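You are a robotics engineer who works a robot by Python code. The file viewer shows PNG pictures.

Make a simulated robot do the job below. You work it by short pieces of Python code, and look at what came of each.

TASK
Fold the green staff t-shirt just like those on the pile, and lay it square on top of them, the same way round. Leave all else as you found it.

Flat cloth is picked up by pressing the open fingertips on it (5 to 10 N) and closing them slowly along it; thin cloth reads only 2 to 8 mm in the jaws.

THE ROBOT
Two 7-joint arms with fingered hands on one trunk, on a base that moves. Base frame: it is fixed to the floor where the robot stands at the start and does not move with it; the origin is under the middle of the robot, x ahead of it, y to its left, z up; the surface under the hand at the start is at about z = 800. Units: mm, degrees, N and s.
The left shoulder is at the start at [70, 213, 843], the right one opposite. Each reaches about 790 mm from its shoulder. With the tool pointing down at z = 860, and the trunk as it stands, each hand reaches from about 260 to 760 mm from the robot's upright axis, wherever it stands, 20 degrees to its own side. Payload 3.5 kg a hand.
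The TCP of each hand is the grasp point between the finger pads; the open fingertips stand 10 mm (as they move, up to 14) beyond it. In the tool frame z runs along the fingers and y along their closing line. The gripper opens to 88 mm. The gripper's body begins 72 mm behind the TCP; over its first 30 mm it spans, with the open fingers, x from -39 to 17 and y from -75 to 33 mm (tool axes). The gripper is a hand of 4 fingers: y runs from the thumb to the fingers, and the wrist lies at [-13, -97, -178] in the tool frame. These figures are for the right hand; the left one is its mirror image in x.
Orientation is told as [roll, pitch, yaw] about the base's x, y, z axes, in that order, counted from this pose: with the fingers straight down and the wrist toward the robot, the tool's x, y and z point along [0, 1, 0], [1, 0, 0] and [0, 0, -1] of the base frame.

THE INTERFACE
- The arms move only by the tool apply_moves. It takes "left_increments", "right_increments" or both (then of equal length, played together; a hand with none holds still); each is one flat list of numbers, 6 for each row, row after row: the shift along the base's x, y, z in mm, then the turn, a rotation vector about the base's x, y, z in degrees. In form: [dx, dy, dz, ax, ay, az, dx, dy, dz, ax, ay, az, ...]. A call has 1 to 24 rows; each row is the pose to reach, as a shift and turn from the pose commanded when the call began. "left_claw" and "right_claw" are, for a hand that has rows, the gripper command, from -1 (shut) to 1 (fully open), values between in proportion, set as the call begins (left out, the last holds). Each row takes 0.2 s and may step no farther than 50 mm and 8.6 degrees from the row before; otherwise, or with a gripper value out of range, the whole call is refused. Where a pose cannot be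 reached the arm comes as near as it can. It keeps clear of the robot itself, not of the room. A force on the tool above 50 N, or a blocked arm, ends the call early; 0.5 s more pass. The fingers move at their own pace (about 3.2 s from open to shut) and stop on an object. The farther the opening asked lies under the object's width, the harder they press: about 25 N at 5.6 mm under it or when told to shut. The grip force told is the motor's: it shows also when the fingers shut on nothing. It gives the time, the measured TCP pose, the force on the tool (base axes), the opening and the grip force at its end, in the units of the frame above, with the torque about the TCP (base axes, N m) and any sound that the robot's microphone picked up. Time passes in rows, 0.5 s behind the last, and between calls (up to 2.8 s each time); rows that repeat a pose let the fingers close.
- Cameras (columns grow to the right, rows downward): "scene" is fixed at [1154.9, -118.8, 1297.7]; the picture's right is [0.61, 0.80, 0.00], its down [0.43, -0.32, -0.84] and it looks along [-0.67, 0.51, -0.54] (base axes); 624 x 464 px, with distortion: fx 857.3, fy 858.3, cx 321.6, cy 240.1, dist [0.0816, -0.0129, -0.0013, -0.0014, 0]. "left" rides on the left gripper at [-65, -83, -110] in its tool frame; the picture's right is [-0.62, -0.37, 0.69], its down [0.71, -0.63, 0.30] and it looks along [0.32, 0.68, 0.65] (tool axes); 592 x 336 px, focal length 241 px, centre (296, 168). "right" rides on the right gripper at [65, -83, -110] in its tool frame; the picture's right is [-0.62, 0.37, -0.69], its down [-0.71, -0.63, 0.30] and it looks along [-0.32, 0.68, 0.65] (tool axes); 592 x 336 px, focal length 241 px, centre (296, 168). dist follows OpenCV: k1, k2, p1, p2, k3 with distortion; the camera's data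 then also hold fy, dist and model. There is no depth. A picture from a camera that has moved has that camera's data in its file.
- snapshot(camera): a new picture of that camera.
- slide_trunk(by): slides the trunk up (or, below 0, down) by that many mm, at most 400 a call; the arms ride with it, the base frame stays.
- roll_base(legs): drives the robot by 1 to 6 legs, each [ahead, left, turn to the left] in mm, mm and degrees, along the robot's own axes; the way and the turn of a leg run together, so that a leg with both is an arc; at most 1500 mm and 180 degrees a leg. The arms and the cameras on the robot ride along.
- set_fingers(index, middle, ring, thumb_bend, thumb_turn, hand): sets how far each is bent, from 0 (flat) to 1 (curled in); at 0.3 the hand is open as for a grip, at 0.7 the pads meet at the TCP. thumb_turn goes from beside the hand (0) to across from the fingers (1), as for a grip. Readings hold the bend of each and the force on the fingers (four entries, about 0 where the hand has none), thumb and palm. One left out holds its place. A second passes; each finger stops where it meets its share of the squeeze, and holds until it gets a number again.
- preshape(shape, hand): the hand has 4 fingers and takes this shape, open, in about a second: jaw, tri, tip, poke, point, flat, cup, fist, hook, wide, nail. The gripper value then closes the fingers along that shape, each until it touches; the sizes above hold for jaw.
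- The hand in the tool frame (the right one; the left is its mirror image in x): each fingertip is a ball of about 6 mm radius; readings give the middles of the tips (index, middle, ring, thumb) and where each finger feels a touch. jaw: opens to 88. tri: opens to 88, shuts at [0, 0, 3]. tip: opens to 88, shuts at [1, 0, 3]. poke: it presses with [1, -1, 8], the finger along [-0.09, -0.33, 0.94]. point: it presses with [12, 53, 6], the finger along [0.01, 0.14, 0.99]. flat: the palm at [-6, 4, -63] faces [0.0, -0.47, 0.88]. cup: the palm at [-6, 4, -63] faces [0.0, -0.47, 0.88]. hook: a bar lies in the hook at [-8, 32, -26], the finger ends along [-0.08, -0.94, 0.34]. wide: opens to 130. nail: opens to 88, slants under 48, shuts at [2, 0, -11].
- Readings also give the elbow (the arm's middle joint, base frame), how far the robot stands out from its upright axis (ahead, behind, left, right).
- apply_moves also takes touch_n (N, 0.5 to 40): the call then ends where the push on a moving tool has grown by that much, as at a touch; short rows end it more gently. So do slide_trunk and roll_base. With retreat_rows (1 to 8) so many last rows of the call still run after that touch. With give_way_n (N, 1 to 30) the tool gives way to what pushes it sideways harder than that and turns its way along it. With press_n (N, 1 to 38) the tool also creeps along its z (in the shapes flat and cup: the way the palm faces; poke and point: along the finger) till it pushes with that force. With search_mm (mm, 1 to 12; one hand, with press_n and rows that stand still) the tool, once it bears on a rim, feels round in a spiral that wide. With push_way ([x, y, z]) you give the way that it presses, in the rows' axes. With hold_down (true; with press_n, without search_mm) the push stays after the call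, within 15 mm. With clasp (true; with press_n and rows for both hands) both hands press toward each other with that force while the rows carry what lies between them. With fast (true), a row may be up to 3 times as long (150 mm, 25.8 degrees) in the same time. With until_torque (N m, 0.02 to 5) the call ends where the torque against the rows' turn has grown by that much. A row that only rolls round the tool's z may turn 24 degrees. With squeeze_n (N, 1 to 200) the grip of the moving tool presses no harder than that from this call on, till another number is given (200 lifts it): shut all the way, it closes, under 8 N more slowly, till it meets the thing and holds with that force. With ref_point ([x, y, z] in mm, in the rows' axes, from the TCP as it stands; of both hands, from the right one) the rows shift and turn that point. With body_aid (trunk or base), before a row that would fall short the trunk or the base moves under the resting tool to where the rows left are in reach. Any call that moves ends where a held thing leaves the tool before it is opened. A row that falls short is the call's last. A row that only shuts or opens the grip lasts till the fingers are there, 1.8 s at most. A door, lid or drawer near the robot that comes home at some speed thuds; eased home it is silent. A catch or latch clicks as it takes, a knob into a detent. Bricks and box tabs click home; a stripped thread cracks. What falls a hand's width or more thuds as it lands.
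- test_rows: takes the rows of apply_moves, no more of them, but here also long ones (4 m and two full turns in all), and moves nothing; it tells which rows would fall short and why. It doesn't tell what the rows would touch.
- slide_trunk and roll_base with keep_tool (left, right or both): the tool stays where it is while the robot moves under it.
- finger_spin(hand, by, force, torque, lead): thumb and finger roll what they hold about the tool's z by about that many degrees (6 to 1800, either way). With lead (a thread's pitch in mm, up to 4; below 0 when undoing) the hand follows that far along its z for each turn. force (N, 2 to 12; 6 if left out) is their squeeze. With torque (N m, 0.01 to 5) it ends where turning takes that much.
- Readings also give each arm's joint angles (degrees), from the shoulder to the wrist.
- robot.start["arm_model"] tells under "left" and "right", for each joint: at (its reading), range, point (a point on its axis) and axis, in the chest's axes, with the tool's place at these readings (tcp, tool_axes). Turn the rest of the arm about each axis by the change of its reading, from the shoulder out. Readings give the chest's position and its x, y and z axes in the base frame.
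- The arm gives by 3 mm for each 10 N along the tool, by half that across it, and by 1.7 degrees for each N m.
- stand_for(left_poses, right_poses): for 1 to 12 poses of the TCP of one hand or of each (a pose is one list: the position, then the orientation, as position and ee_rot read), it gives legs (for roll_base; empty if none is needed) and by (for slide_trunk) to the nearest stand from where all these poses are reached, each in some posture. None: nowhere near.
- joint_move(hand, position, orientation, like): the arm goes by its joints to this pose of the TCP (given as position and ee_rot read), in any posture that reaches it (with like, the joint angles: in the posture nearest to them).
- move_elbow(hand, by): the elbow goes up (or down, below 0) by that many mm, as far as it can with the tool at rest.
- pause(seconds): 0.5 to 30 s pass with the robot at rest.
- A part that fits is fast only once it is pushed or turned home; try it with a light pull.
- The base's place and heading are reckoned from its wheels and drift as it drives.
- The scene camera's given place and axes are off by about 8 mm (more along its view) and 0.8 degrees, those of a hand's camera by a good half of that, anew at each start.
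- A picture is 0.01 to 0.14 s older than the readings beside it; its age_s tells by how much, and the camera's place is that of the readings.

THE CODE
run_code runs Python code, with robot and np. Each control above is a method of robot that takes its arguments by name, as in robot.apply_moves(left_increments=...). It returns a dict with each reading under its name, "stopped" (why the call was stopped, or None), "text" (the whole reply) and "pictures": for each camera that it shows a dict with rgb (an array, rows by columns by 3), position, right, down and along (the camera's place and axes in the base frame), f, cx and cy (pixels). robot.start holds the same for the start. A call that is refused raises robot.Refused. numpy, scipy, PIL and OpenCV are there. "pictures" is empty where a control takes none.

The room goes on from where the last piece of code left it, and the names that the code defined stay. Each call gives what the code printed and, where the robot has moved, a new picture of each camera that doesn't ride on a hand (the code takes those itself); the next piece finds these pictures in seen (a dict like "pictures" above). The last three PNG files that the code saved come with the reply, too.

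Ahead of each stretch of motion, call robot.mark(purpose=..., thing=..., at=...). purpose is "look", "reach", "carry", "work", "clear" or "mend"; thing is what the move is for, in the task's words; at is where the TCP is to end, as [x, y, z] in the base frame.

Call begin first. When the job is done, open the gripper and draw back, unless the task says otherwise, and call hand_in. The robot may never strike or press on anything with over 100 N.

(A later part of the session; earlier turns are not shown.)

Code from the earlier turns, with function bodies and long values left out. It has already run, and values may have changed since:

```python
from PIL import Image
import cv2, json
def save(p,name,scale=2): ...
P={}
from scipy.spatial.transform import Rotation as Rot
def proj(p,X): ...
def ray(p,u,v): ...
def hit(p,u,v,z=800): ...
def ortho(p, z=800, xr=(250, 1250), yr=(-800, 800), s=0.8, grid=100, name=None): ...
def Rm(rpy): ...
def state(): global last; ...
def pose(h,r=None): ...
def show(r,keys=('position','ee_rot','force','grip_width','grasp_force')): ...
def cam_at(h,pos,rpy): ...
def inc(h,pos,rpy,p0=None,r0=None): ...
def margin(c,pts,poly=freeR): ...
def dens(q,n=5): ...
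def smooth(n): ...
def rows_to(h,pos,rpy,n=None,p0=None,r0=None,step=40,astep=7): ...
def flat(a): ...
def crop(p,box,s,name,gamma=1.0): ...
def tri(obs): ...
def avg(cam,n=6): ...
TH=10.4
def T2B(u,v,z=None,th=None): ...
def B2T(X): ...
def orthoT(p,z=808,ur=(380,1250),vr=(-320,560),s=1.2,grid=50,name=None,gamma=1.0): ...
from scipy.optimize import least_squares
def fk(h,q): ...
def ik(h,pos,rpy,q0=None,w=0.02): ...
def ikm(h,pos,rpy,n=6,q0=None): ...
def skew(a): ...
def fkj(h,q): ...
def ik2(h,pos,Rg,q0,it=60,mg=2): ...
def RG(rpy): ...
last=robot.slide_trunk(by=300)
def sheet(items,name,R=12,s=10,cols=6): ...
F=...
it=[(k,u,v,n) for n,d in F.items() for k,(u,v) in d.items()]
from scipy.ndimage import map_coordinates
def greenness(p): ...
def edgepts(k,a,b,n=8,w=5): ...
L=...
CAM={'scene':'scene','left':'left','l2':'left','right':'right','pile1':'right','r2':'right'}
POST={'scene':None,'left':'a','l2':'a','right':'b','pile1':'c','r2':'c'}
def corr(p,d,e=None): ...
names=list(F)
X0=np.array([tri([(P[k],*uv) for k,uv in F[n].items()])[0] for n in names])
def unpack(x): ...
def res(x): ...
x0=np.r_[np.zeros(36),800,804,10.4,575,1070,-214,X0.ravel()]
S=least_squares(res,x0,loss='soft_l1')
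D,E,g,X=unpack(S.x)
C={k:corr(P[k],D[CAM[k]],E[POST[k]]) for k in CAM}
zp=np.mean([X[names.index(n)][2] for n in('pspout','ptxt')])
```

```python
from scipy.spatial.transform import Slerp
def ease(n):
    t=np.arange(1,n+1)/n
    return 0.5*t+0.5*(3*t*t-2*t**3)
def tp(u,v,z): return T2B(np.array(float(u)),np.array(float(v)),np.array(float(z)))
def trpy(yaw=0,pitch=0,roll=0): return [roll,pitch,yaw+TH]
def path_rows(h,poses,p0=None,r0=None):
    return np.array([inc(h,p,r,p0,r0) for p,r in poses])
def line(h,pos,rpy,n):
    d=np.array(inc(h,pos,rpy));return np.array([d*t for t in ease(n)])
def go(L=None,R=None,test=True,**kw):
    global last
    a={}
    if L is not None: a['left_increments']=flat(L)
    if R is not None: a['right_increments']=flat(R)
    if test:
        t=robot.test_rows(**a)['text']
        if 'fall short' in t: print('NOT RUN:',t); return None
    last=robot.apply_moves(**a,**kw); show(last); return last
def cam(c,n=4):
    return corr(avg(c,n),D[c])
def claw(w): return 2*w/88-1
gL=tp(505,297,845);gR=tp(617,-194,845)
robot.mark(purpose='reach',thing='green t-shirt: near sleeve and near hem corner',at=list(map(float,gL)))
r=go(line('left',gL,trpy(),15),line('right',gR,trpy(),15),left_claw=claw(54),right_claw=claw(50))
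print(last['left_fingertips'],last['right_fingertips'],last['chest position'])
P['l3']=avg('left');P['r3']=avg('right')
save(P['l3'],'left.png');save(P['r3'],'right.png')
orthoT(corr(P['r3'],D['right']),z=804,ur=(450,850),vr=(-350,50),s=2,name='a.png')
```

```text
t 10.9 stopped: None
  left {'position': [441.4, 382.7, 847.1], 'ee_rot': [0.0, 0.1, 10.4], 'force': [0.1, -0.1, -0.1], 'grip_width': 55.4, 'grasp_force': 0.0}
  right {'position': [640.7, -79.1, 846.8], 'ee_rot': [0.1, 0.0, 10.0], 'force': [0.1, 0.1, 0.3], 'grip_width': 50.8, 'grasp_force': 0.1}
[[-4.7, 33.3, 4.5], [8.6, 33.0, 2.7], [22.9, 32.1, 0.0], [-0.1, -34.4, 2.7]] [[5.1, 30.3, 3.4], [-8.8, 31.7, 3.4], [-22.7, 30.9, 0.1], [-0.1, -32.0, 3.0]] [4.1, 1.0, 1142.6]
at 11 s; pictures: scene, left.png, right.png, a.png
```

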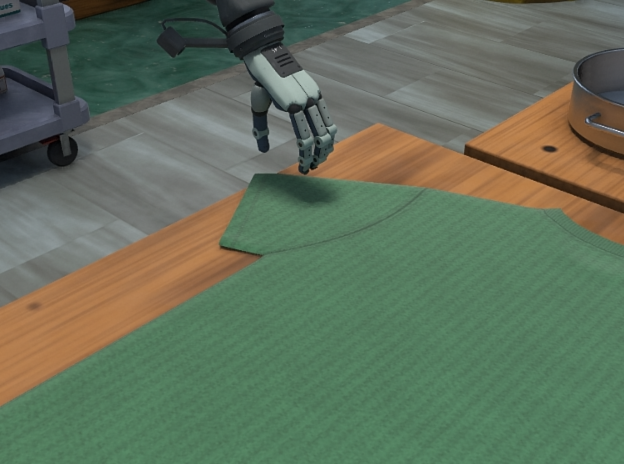

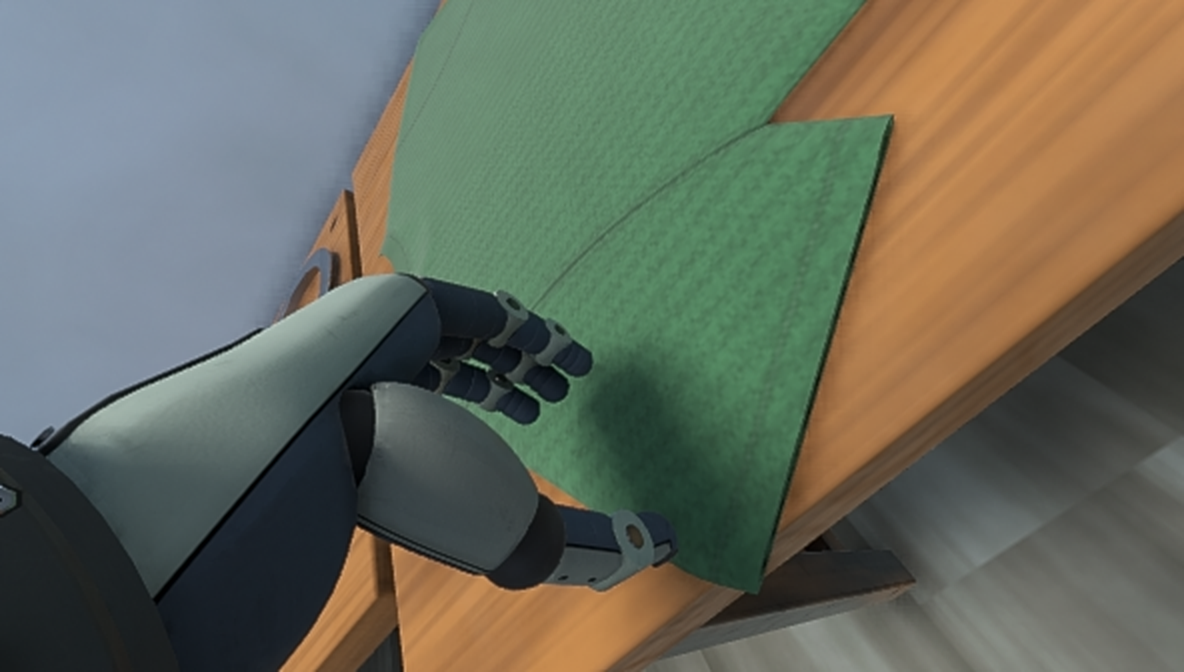

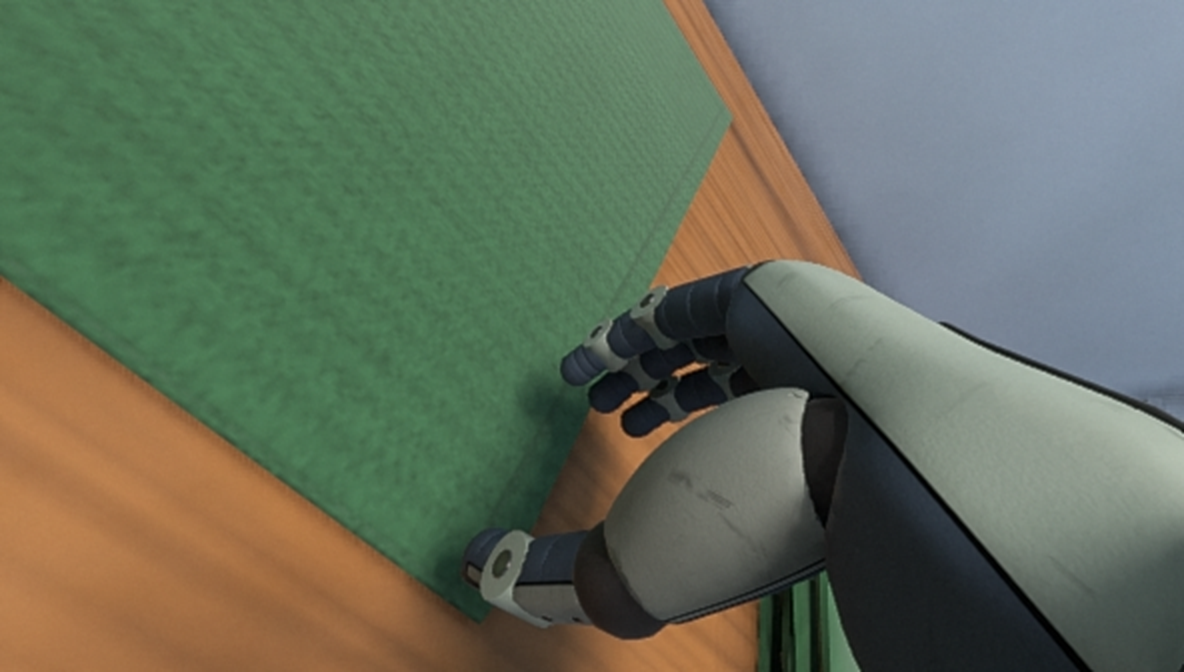

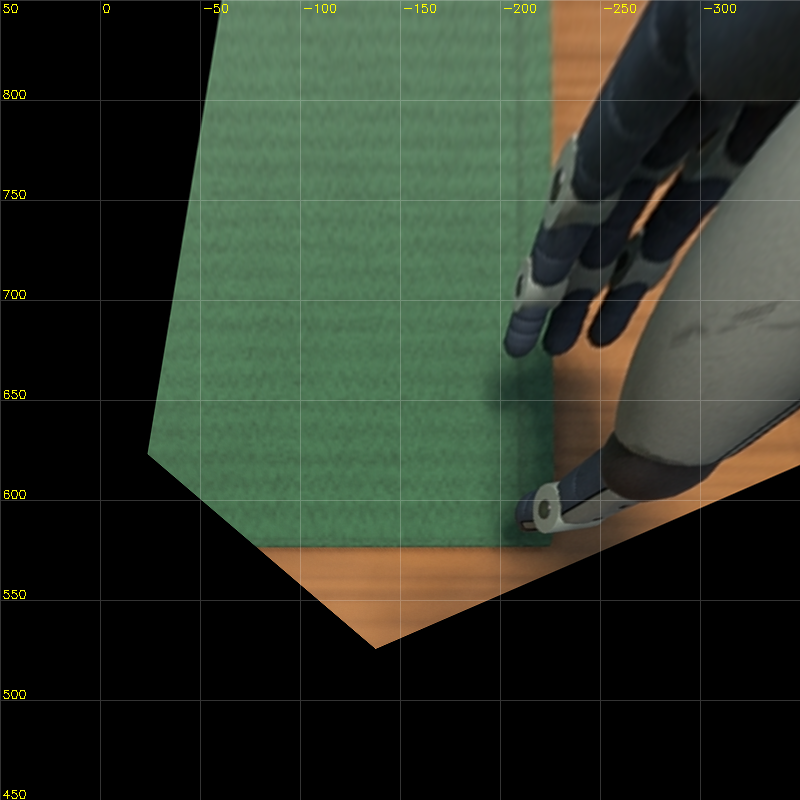

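```python
def tips(h,r=None):
    r=r or last;p,o=pose(h,r);return p+np.array(r[h+'_fingertips'])@RG(o).T
def overlay(p,pts,name,s=2,cols=None,box=None):
    im=cv2.resize(p['rgb'],None,fx=s,fy=s,interpolation=cv2.INTER_CUBIC)
    for j,Q in enumerate(pts):
        for u,v in proj(p,Q):
            if np.isfinite(u): cv2.circle(im,(int((u+.5)*s),int((v+.5)*s)),3,[(255,0,0),(255,255,0),(0,255,255)][j%3],-1)
    if box: im=im[box[1]*s:box[3]*s,box[0]*s:box[2]*s]
    Image.fromarray(im).save(name)
for h,k in (('left','l3'),('right','r3')):
    T=tips(h);G=T.copy();G[:,2]=804;print(B2T(T))
    overlay(corr(P[k],D[h]),[T,G],h+'.png',s=4,box=(180,130,460,336))
T=tips('left');G=T.copy();G[:,2]=804
overlay(corr(seen['scene'],D['scene']),[T,G],'a.png',s=4,box=(200,80,400,260))
```

```text
[[536.53 292.03 842.54]
 [536.23 305.33 844.34]
 [535.33 319.63 847.04]
 [468.83 296.63 844.46]]
[[ 646.23 -188.56  843.41]
 [ 647.53 -202.47  843.38]
 [ 646.64 -216.37  846.66]
 [ 583.9  -193.33  843.8 ]]
at 11 s; pictures: left.png, right.png, a.png
```

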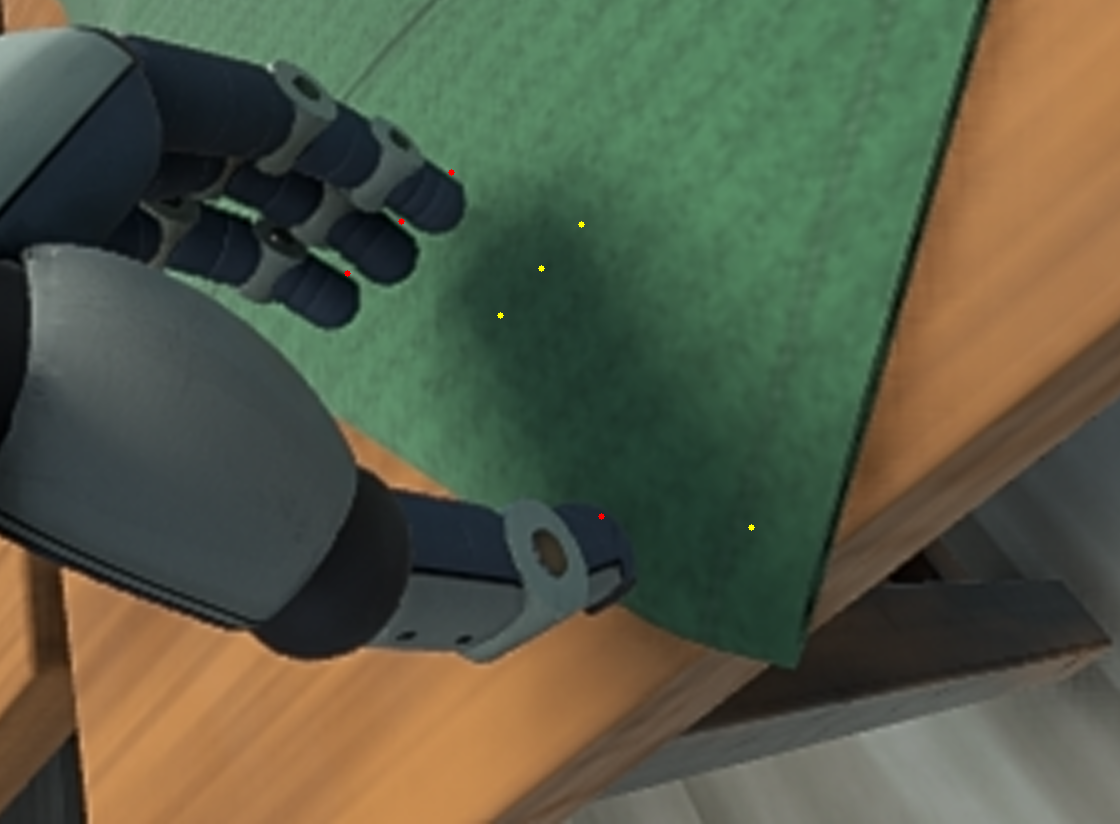

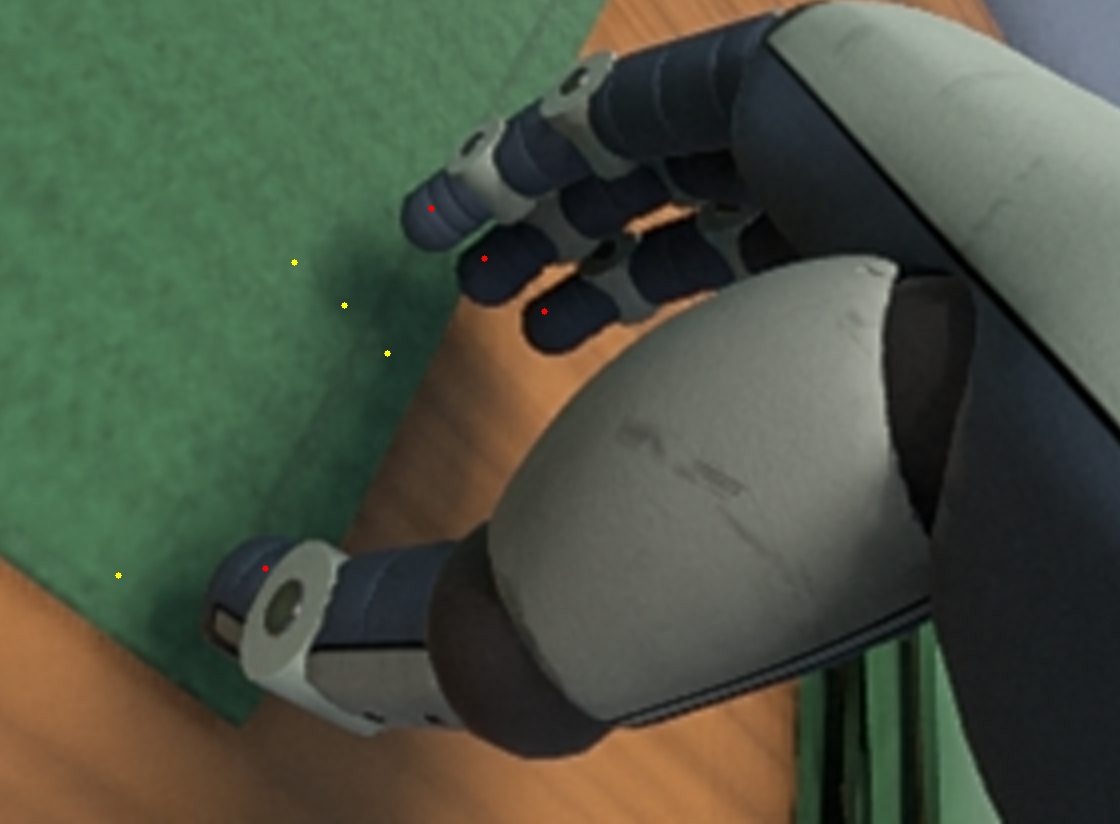

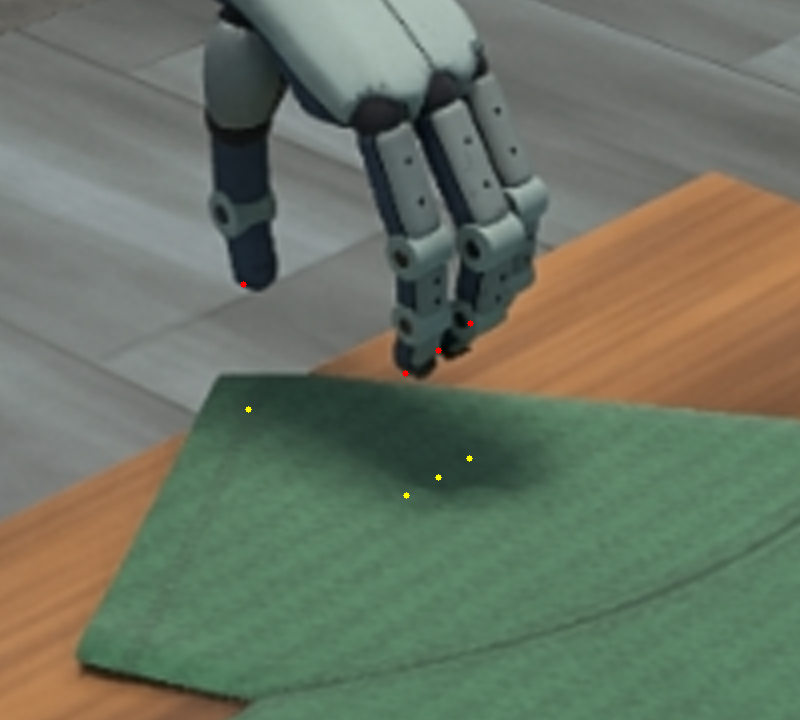

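```python
def hand(h):
    print('   ',h,'T',B2T(pose(h)[0]).round(1),'ff',last[h+'_finger forces'],'tips',last[h+'_fingertips'])
gL=tp(507,294,818);gR=tp(617,-195,818)
go(line('left',gL,trpy(),3),line('right',gR,trpy(),3))
Z=lambda n:np.zeros((n,6))
go(Z(6),Z(6),test=False,press_n=7);hand('left');hand('right');print(last['text'][:200])
```

```text
t 12.0 stopped: None
  left {'position': [446.3, 380.5, 817.6], 'ee_rot': [0.2, -0.1, 10.4], 'force': [0.1, -0.2, -0.1], 'grip_width': 55.4, 'grasp_force': 0.1}
  right {'position': [642.2, -81.0, 817.7], 'ee_rot': [0.1, 0.1, 10.5], 'force': [-0.2, 0.2, 0.3], 'grip_width': 50.8, 'grasp_force': 0.0}
t 13.5 stopped: None
  left {'position': [446.3, 380.6, 811.3], 'ee_rot': [0.3, -0.7, 10.4], 'force': [-0.3, -0.1, 7.0], 'grip_width': 55.1, 'grasp_force': 0.1}
  right {'position': [642.6, -80.8, 809.8], 'ee_rot': [0.1, -0.4, 10.5], 'force': [-0.5, -0.4, 7.9], 'grip_width': 50.6, 'grasp_force': 0.0}
    left T [507.7 293.8 811.3] ff [0.1, 0.0, 0.0, 0.1, 0.1, 0.0] tips [[-4.7, 33.3, 4.5], [8.6, 33.0, 2.7], [22.9, 32.1, 0.0], [-0.1, -34.4, 2.7]]
    right T [ 617.5 -195.5  809.8] ff [0.0, 0.1, 0.0, 0.0, 0.0, 0.0] tips [[5.1, 30.3, 3.4], [-8.8, 31.7, 3.4], [-22.7, 30.9, 0.1], [-0.1, -32.0, 3.0]]
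t: 13.5
left_position: [446.3, 380.6, 811.3]
left_ee_rot: [0.3, -0.7, 10.4]
left_force: [-0.3, -0.1, 7.0]
left_mean force: [-0.25, -0.13, 3.37]
left_torque: [0.02, -0.14, 0.01]
left_grip_width: 55.1
l
at 14 s; pictures: scene
```

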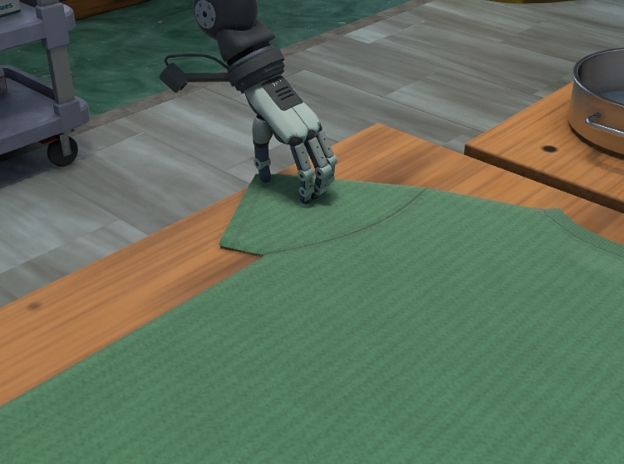

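```python
print(last['left_torque'],last['right_torque'])
go(Z(12),Z(12),test=False,press_n=7,left_claw=-1,right_claw=-1);hand('left');hand('right')
P['l4']=avg('left',2);P['r4']=avg('right',2)
crop(P['l4'],(180,100,480,336),4,'left.png');crop(P['r4'],(120,100,420,336),4,'right.png');crop(last['pictures']['scene'],(180,80,440,280),4,'a.png')
```

```text
[0.02, -0.14, 0.01] [-0.01, -0.03, 0.0]
t 19.0 stopped: None
  left {'position': [446.3, 380.3, 812.5], 'ee_rot': [0.4, -0.4, 10.4], 'force': [1.2, 0.4, 6.7], 'grip_width': 0.0, 'grasp_force': 25.0}
  right {'position': [643.0, -81.1, 811.1], 'ee_rot': [0.1, -0.3, 10.5], 'force': [0.4, 0.4, 5.7], 'grip_width': 0.0, 'grasp_force': 24.7}
    left T [507.6 293.5 812.5] ff [0.1, 0.1, 0.1, 0.0, 0.1, 0.0] tips [[-4.6, 3.8, 4.2], [9.4, 2.9, 3.2], [22.6, -0.6, 0.1], [0.5, -9.0, 4.6]]
    right T [ 617.8 -195.8  811.1] ff [0.0, 0.1, 0.0, 0.1, 0.0, 0.0] tips [[5.0, 5.6, 4.1], [-8.8, 4.6, 4.0], [-22.9, -0.7, 0.1], [0.9, -6.3, 2.7]]
Traceback (most recent call last):
  File "code17", line 5, in <module>
    crop(P['l4'],(180,100,480,336),4,'left.png');crop(P['r4'],(120,100,420,336),4,'right.png');crop(last['pictures']['scene'],(180,80,440,280),4,'a.png')
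                                                                                                    ~~~~~~~~~~~~~~~~^^^^^^^^^
KeyError: 'scene'
at 19 s; pictures: scene, left.png, right.png
```

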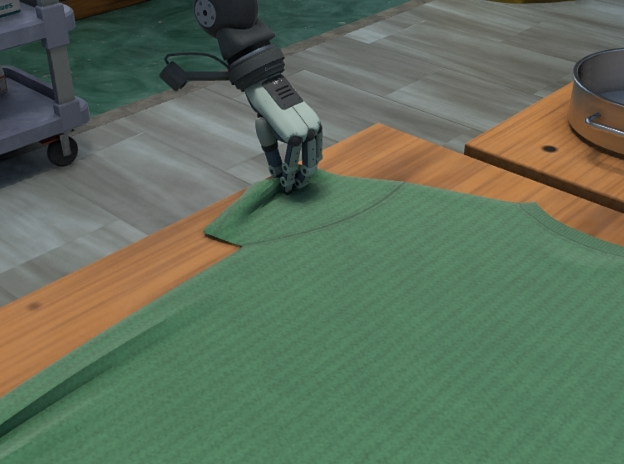

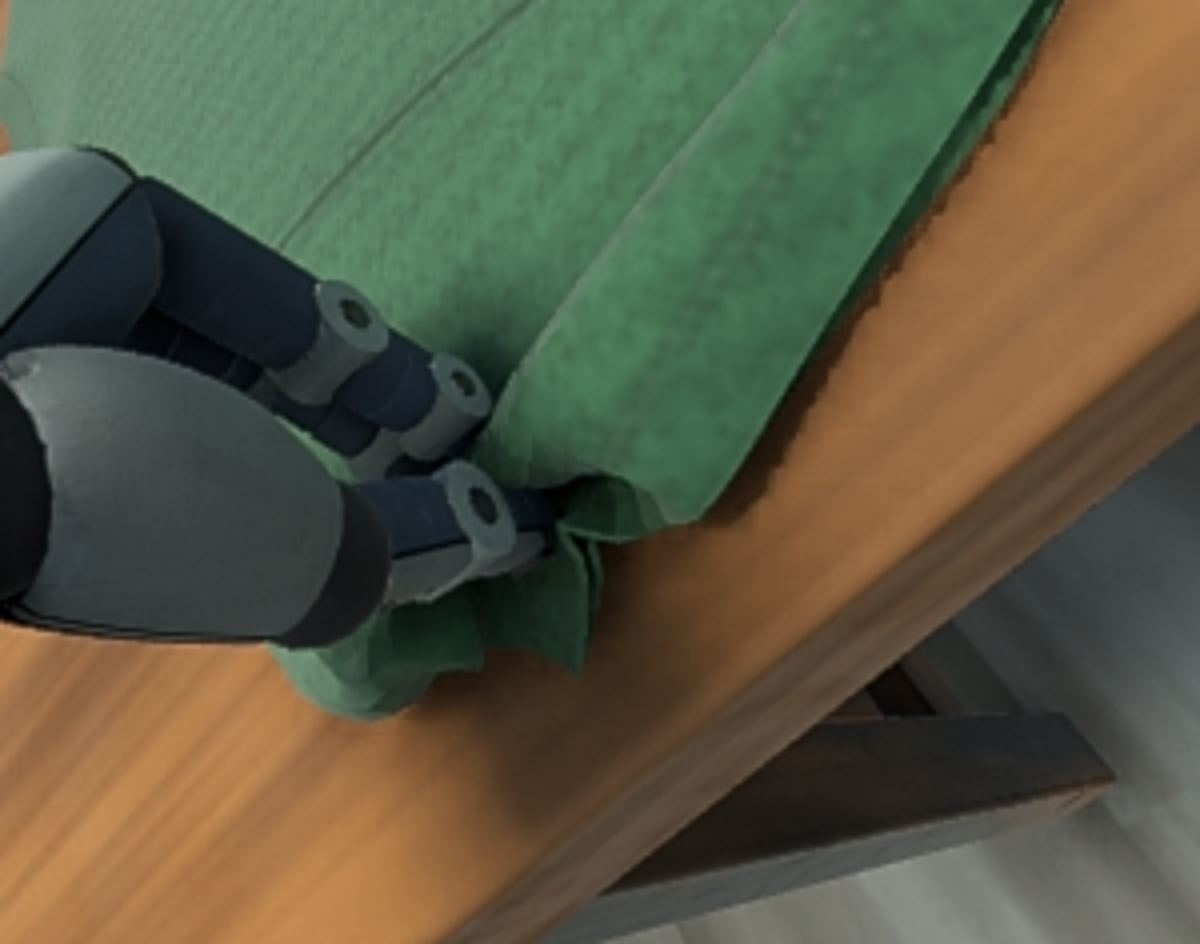

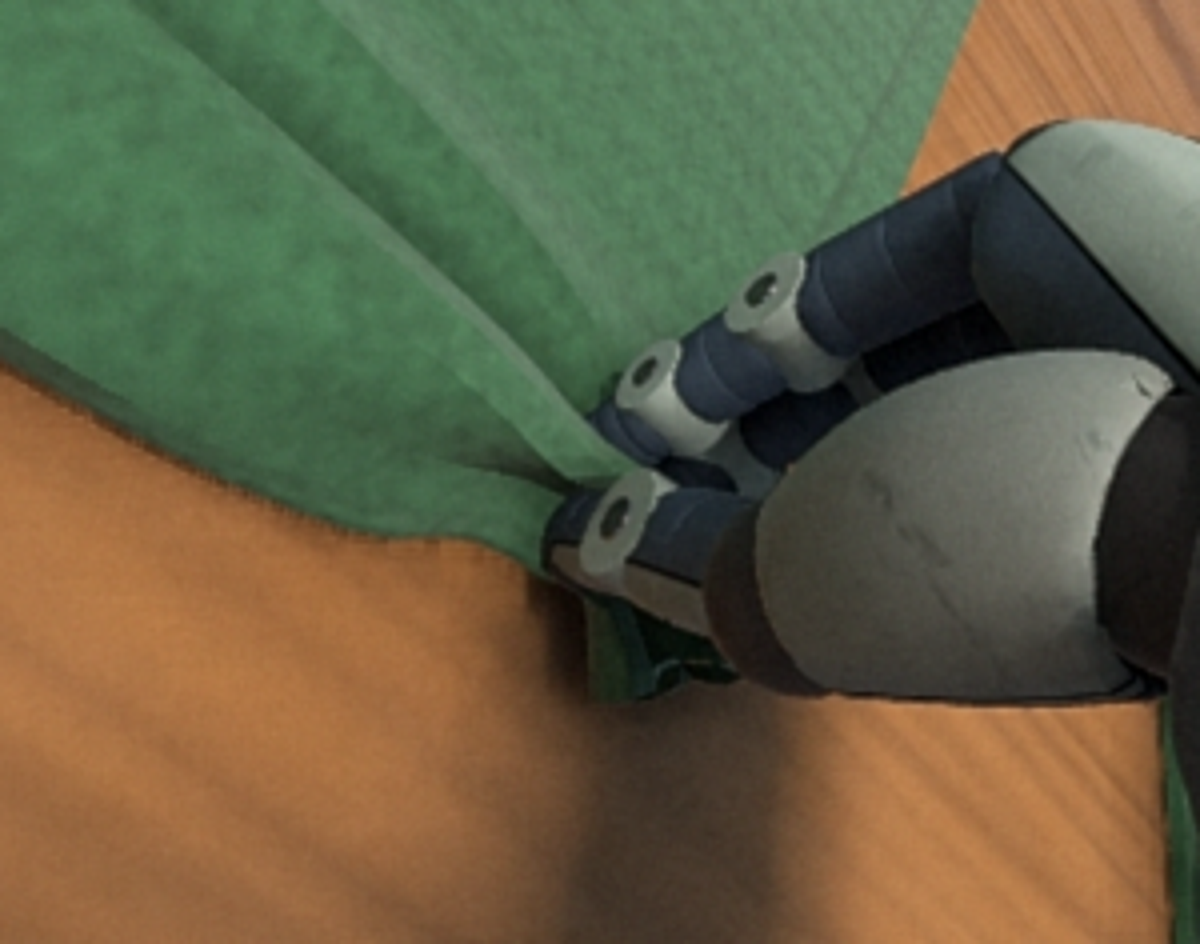

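```python
def sc(): return corr(avg('scene',2),D['scene'])
orthoT(sc(),z=804,name='a.png')
for du in (-120,-140,-160,-180):
    print(du,robot.test_rows(left_increments=flat(line('left',tp(507+du,294,835),trpy(),8)),right_increments=flat(line('right',tp(617+du,-195,830),trpy(),8)))['text'].split('fingertips')[0])
```

```text
-120 every row is in reach
left 
-140 every row is in reach
left 
-160 left hand would fall short: row 7, 8 (row 7: joint 4 at its end (1 is at the shoulder); short by 6.0 mm and 0.0 degrees; the last pose is in reach with the trunk moved by 50.0 mm; with body_aid the robot looks for a place from which the rows are in reach)
left 
-180 left hand would fall short: row 7, 8 (row 7: joint 4 at its end (1 is at the shoulder); short by 23.0 mm and 0.0 degrees; the last pose is in reach with the trunk moved by 50.0 mm; with body_aid the robot looks for a place from which the rows are in reach)
left
at 19 s; pictures: scene, a.png
```

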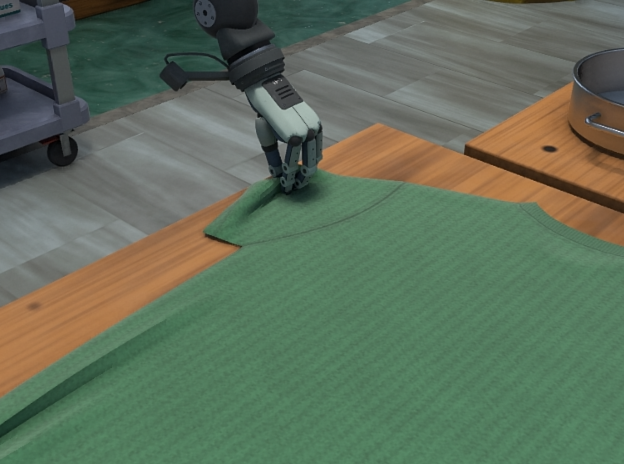

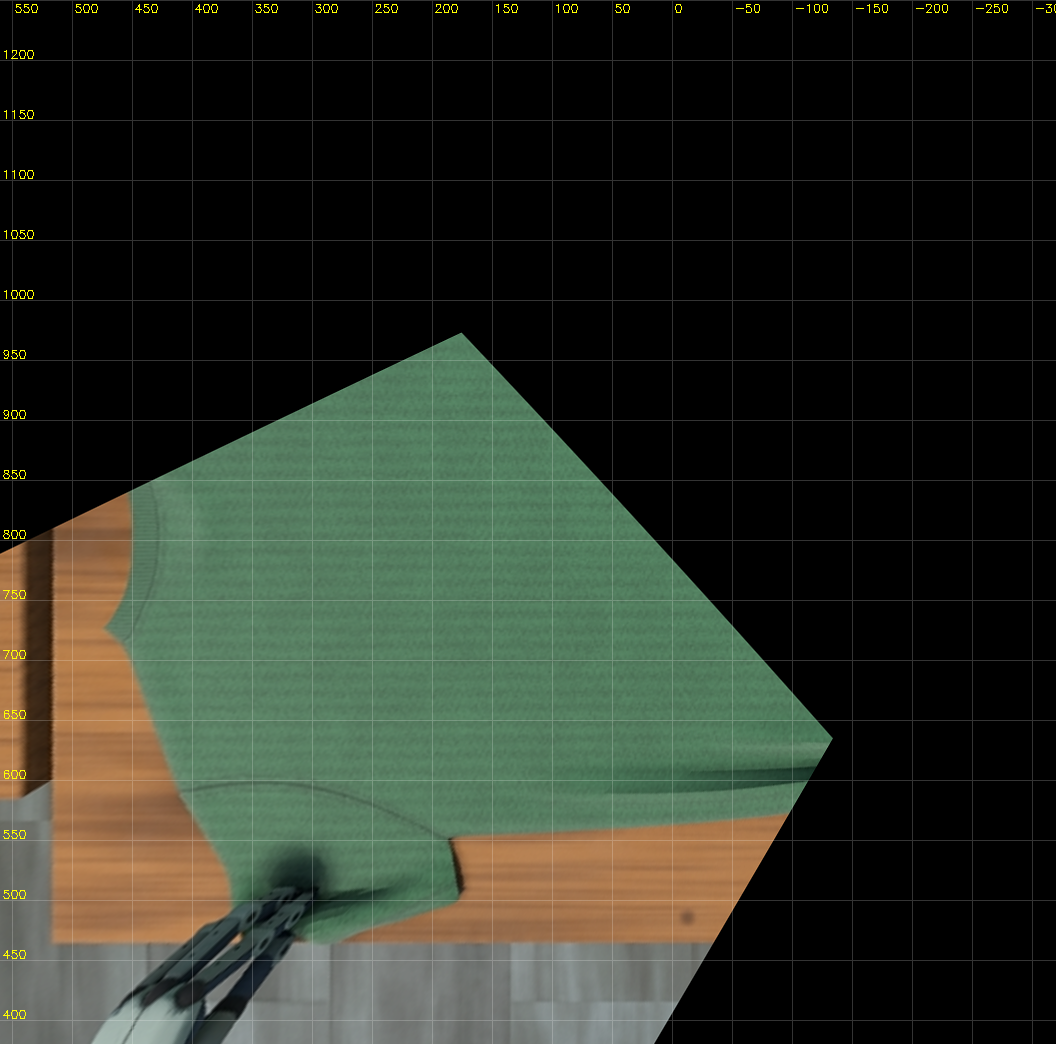

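```python
def curve(h,pts,n,e=None):
    # pts: list of (u,v,z,yaw,pitch[,roll]) in table axes, from the present pose; smooth spline through them
    from scipy.interpolate import PchipInterpolator
    p0,r0=pose(h);K=[np.zeros(6)]+[np.array(inc(h,tp(*q[:3]),trpy(*q[3:]))) for q in pts];K=np.array(K)
    s=np.r_[0,np.cumsum(np.maximum(np.linalg.norm(np.diff(K[:,:3],axis=0),axis=1),2*np.linalg.norm(np.diff(K[:,3:],axis=0),axis=1))+1e-3)];s/=s[-1]
    return PchipInterpolator(s,K)(ease(n) if e is None else e)
robot.mark(purpose='work',thing='green t-shirt: draw it nearer and fold the near side in',at=list(map(float,tp(357,294,835))))
go(curve('left',[(497,294,825,0,0),(357,294,835,0,6)],12),curve('right',[(607,-195,823,0,0),(467,-195,828,0,0)],12));hand('left');hand('right')
orthoT(sc(),z=804,ur=(300,1000),name='a.png')
P['l5']=cam('left',2);P['r5']=cam('right',2)
save(P['l5'],'left.png');orthoT(P['r5'],z=804,ur=(300,1100),name='b.png')
```

```text
t 22.6 stopped: None
  left {'position': [297.1, 354.3, 831.2], 'ee_rot': [-0.6, 6.2, 10.4], 'force': [0.4, -0.3, -0.3], 'grip_width': 0.0, 'grasp_force': 25.4}
  right {'position': [493.9, -107.5, 824.0], 'ee_rot': [-0.4, 0.4, 10.5], 'force': [0.1, 0.7, 0.0], 'grip_width': 0.0, 'grasp_force': 24.9}
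    left T [356.2 294.8 831.2] ff [0.2, 0.1, 0.0, 0.1, 0.0, 0.1] tips [[-4.6, 3.8, 4.2], [9.4, 2.9, 3.2], [22.6, -0.6, 0.1], [0.5, -9.0, 4.6]]
    right T [ 466.4 -194.9  824. ] ff [0.0, 0.0, 0.0, 0.0, 0.0, 0.0] tips [[5.0, 5.6, 4.1], [-8.8, 4.6, 4.0], [-22.9, -0.7, 0.1], [0.9, -6.3, 2.7]]
at 23 s; pictures: scene, a.png, left.png, b.png
```

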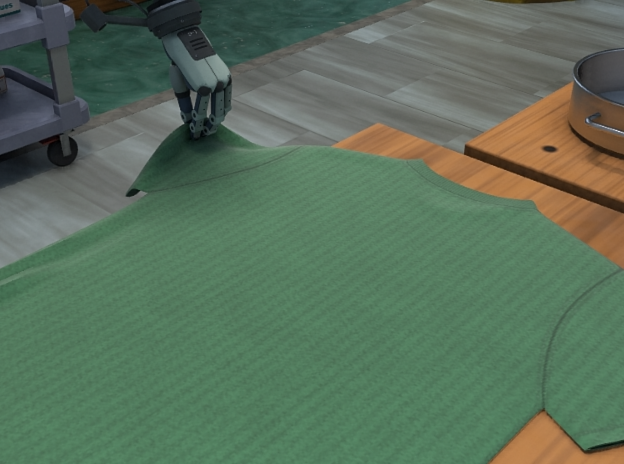

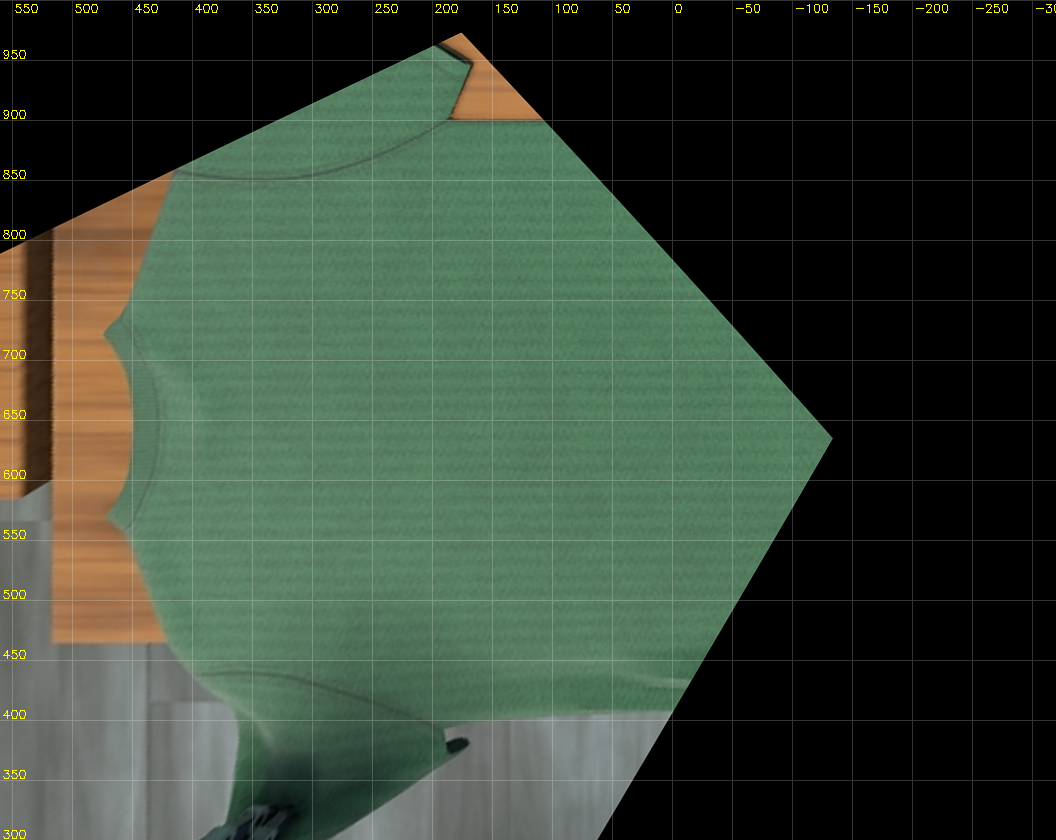

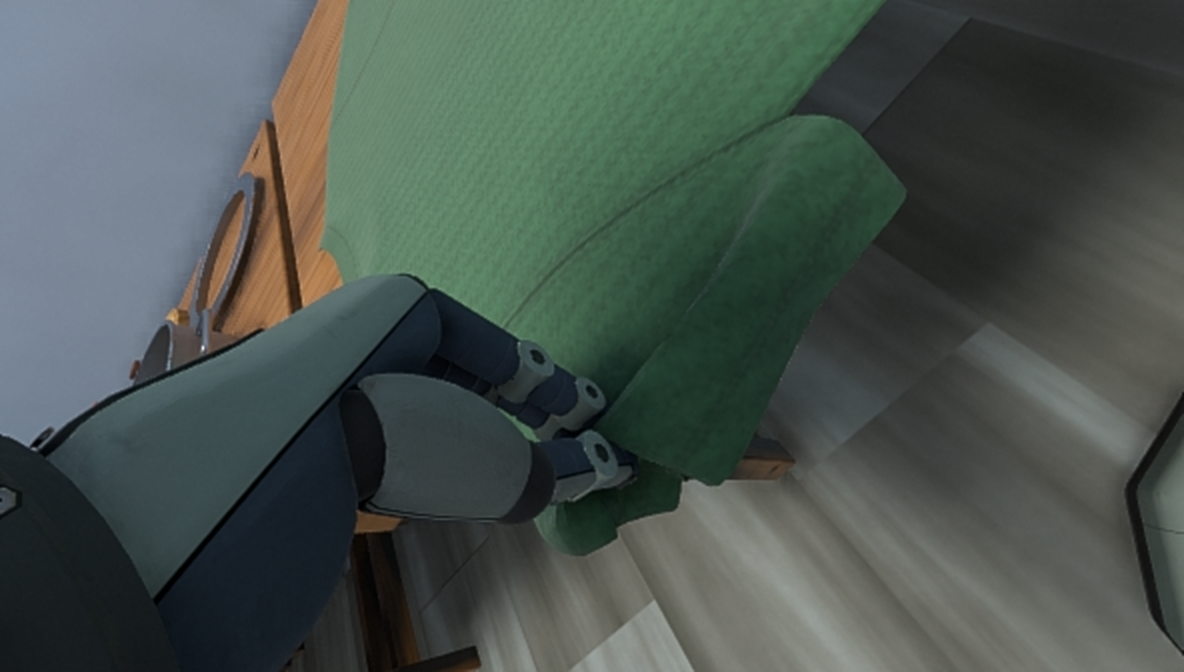

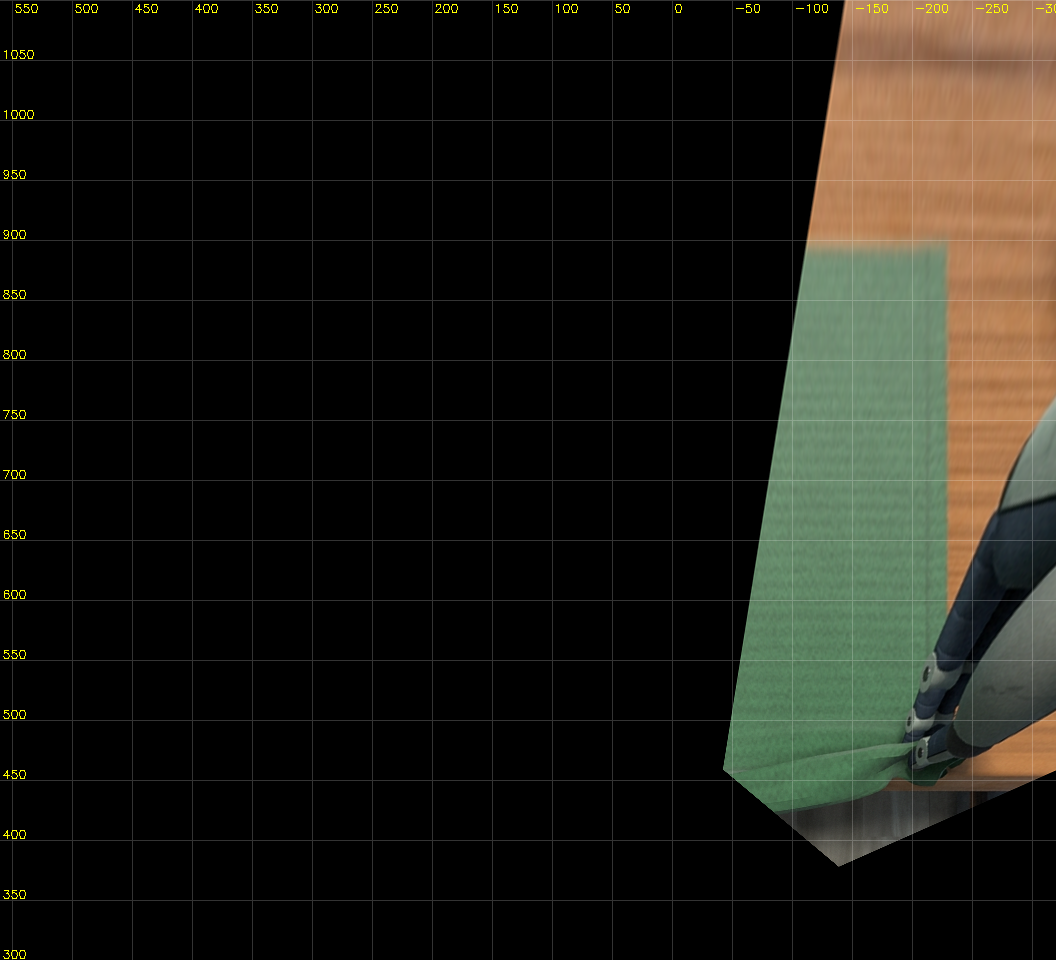

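```python
Lr=curve('left',[(400,294,895,0,6),(500,294,940,0,10),(600,294,905,0,16),(655,294,838,0,20)],18)
Rr=curve('right',[(478,-195,850,0,6),(508,-195,866,0,15),(536,-195,855,0,24),(551,-195,837,0,30)],18)
go(Lr,Rr);hand('left');hand('right')
s_=sc();orthoT(s_,z=810,ur=(400,1000),name='a.png')
P['l6']=cam('left',2);P['r6']=cam('right',2)
save(P['l6'],'left.png');save(P['r6'],'right.png')
```

```text
NOT RUN: left hand would fall short: row 2 (row 2: joint 4, 5 at its end (1 is at the shoulder); short by 17.0 mm and 0.0 degrees; another posture of the arm reaches the last pose; with body_aid the robot looks for a place from which the rows are in reach)
left fingertips at the last pose, as now bent (base frame): [[594.0, 402.0, 833.0], [591.0, 416.0, 833.0], [586.0, 429.0, 839.0], [582.0, 405.0, 838.0]]
right fingertips at the last pose, as now bent (base frame): [[579.0, -87.0, 830.0], [579.0, -101.0, 831.0], [580.0, -115.0, 837.0], [570.0, -92.0, 837.0]]
    left T [356.2 294.8 831.2] ff [0.2, 0.1, 0.0, 0.1, 0.0, 0.1] tips [[-4.6, 3.8, 4.2], [9.4, 2.9, 3.2], [22.6, -0.6, 0.1], [0.5, -9.0, 4.6]]
    right T [ 466.4 -194.9  824. ] ff [0.0, 0.0, 0.0, 0.0, 0.0, 0.0] tips [[5.0, 5.6, 4.1], [-8.8, 4.6, 4.0], [-22.9, -0.7, 0.1], [0.9, -6.3, 2.7]]
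at 23 s; pictures: scene, a.png, left.png, right.png
```

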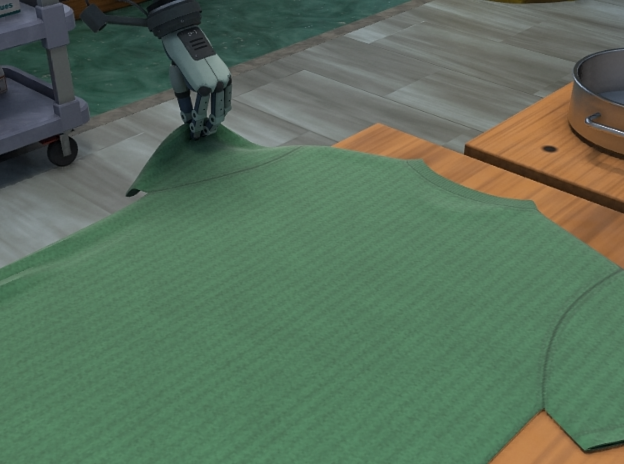

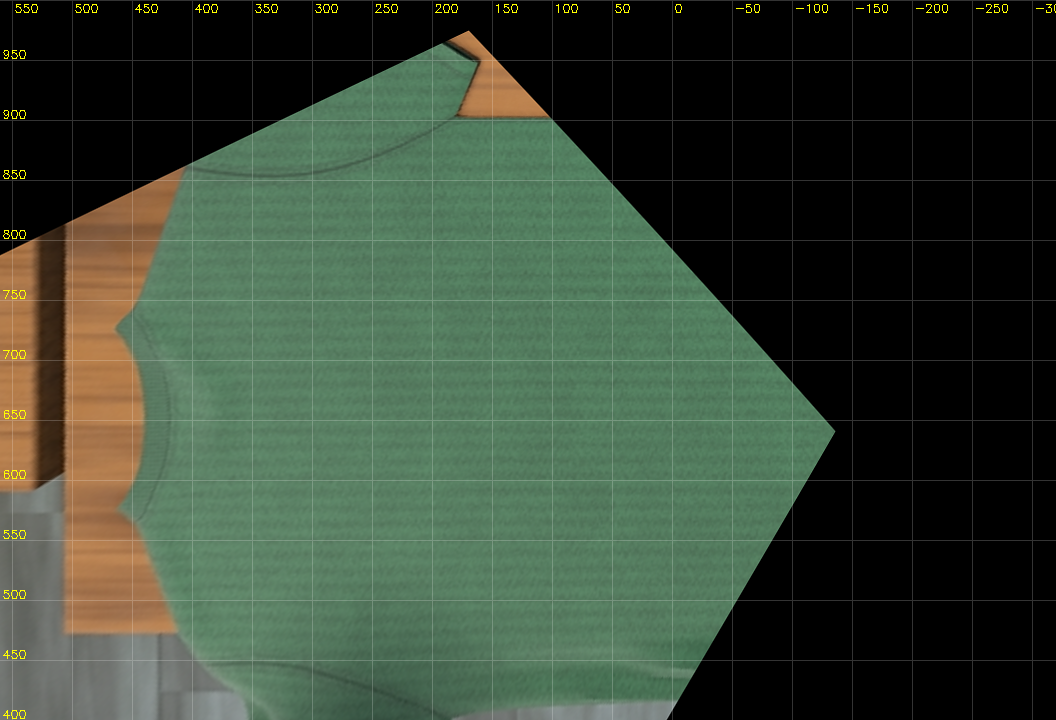

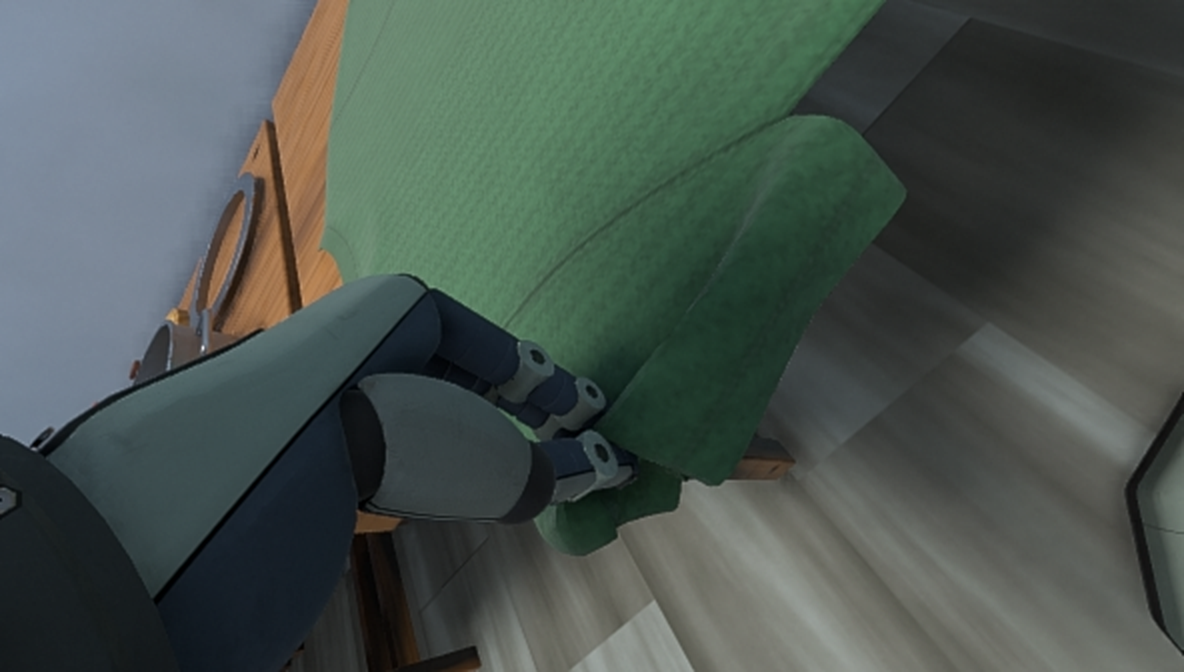

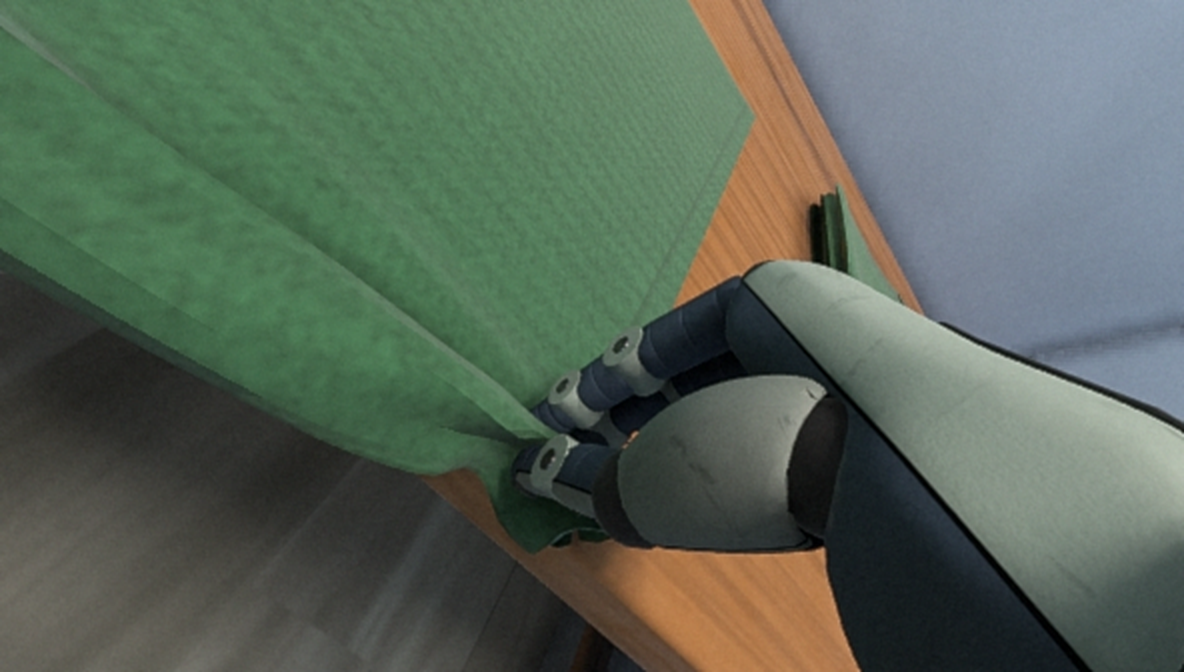

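```python
print(last['left_joint angles'],last['chest position'])
for first in ([(420,294,875,0,14)],[(430,294,870,0,18)],[(400,294,845,0,14),(450,294,895,0,18)]):
    Lr=curve('left',first+[(510,294,935,0,20),(600,294,905,0,22),(656,294,838,0,24)],18)
    t=robot.test_rows(left_increments=flat(Lr),right_increments=flat(Rr))['text'];print(t.split('fingertips')[0])
    if 'short' not in t: break
if 'short' not in t:
    go(Lr,Rr);hand('left');hand('right')
    s_=sc();orthoT(s_,z=808,ur=(400,1000),name='a.png')
    P['l6']=cam('left',2);P['r6']=cam('right',2)
    save(P['l6'],'left.png');save(P['r6'],'right.png')
```

```text
[115.1, 14.5, -52.5, 143.9, -68.9, 36.3, -54.3] [3.6, 0.9, 1143.1]
every row is in reach
left 
t 27.5 stopped: None
  left {'position': [592.4, 406.5, 837.6], 'ee_rot': [0.3, 23.9, 10.5], 'force': [0.4, -0.6, 0.0], 'grip_width': 0.0, 'grasp_force': 24.8}
  right {'position': [577.5, -91.6, 836.8], 'ee_rot': [0.3, 29.7, 10.6], 'force': [0.2, 0.0, 0.8], 'grip_width': 0.0, 'grasp_force': 25.2}
    left T [656.  292.9 837.6] ff [0.0, 0.1, 0.0, 0.0, 0.0, 0.1] tips [[-4.5, 2.9, 3.7], [9.4, 2.9, 3.2], [22.6, -0.6, 0.1], [0.5, -9.0, 4.6]]
    right T [ 551.5 -194.3  836.8] ff [0.1, 0.1, 0.0, 0.0, 0.0, 0.0] tips [[5.0, 5.6, 4.1], [-8.8, 4.6, 4.0], [-22.9, -0.7, 0.1], [-0.7, -6.4, 2.8]]
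at 28 s; pictures: scene, a.png, left.png, right.png
```

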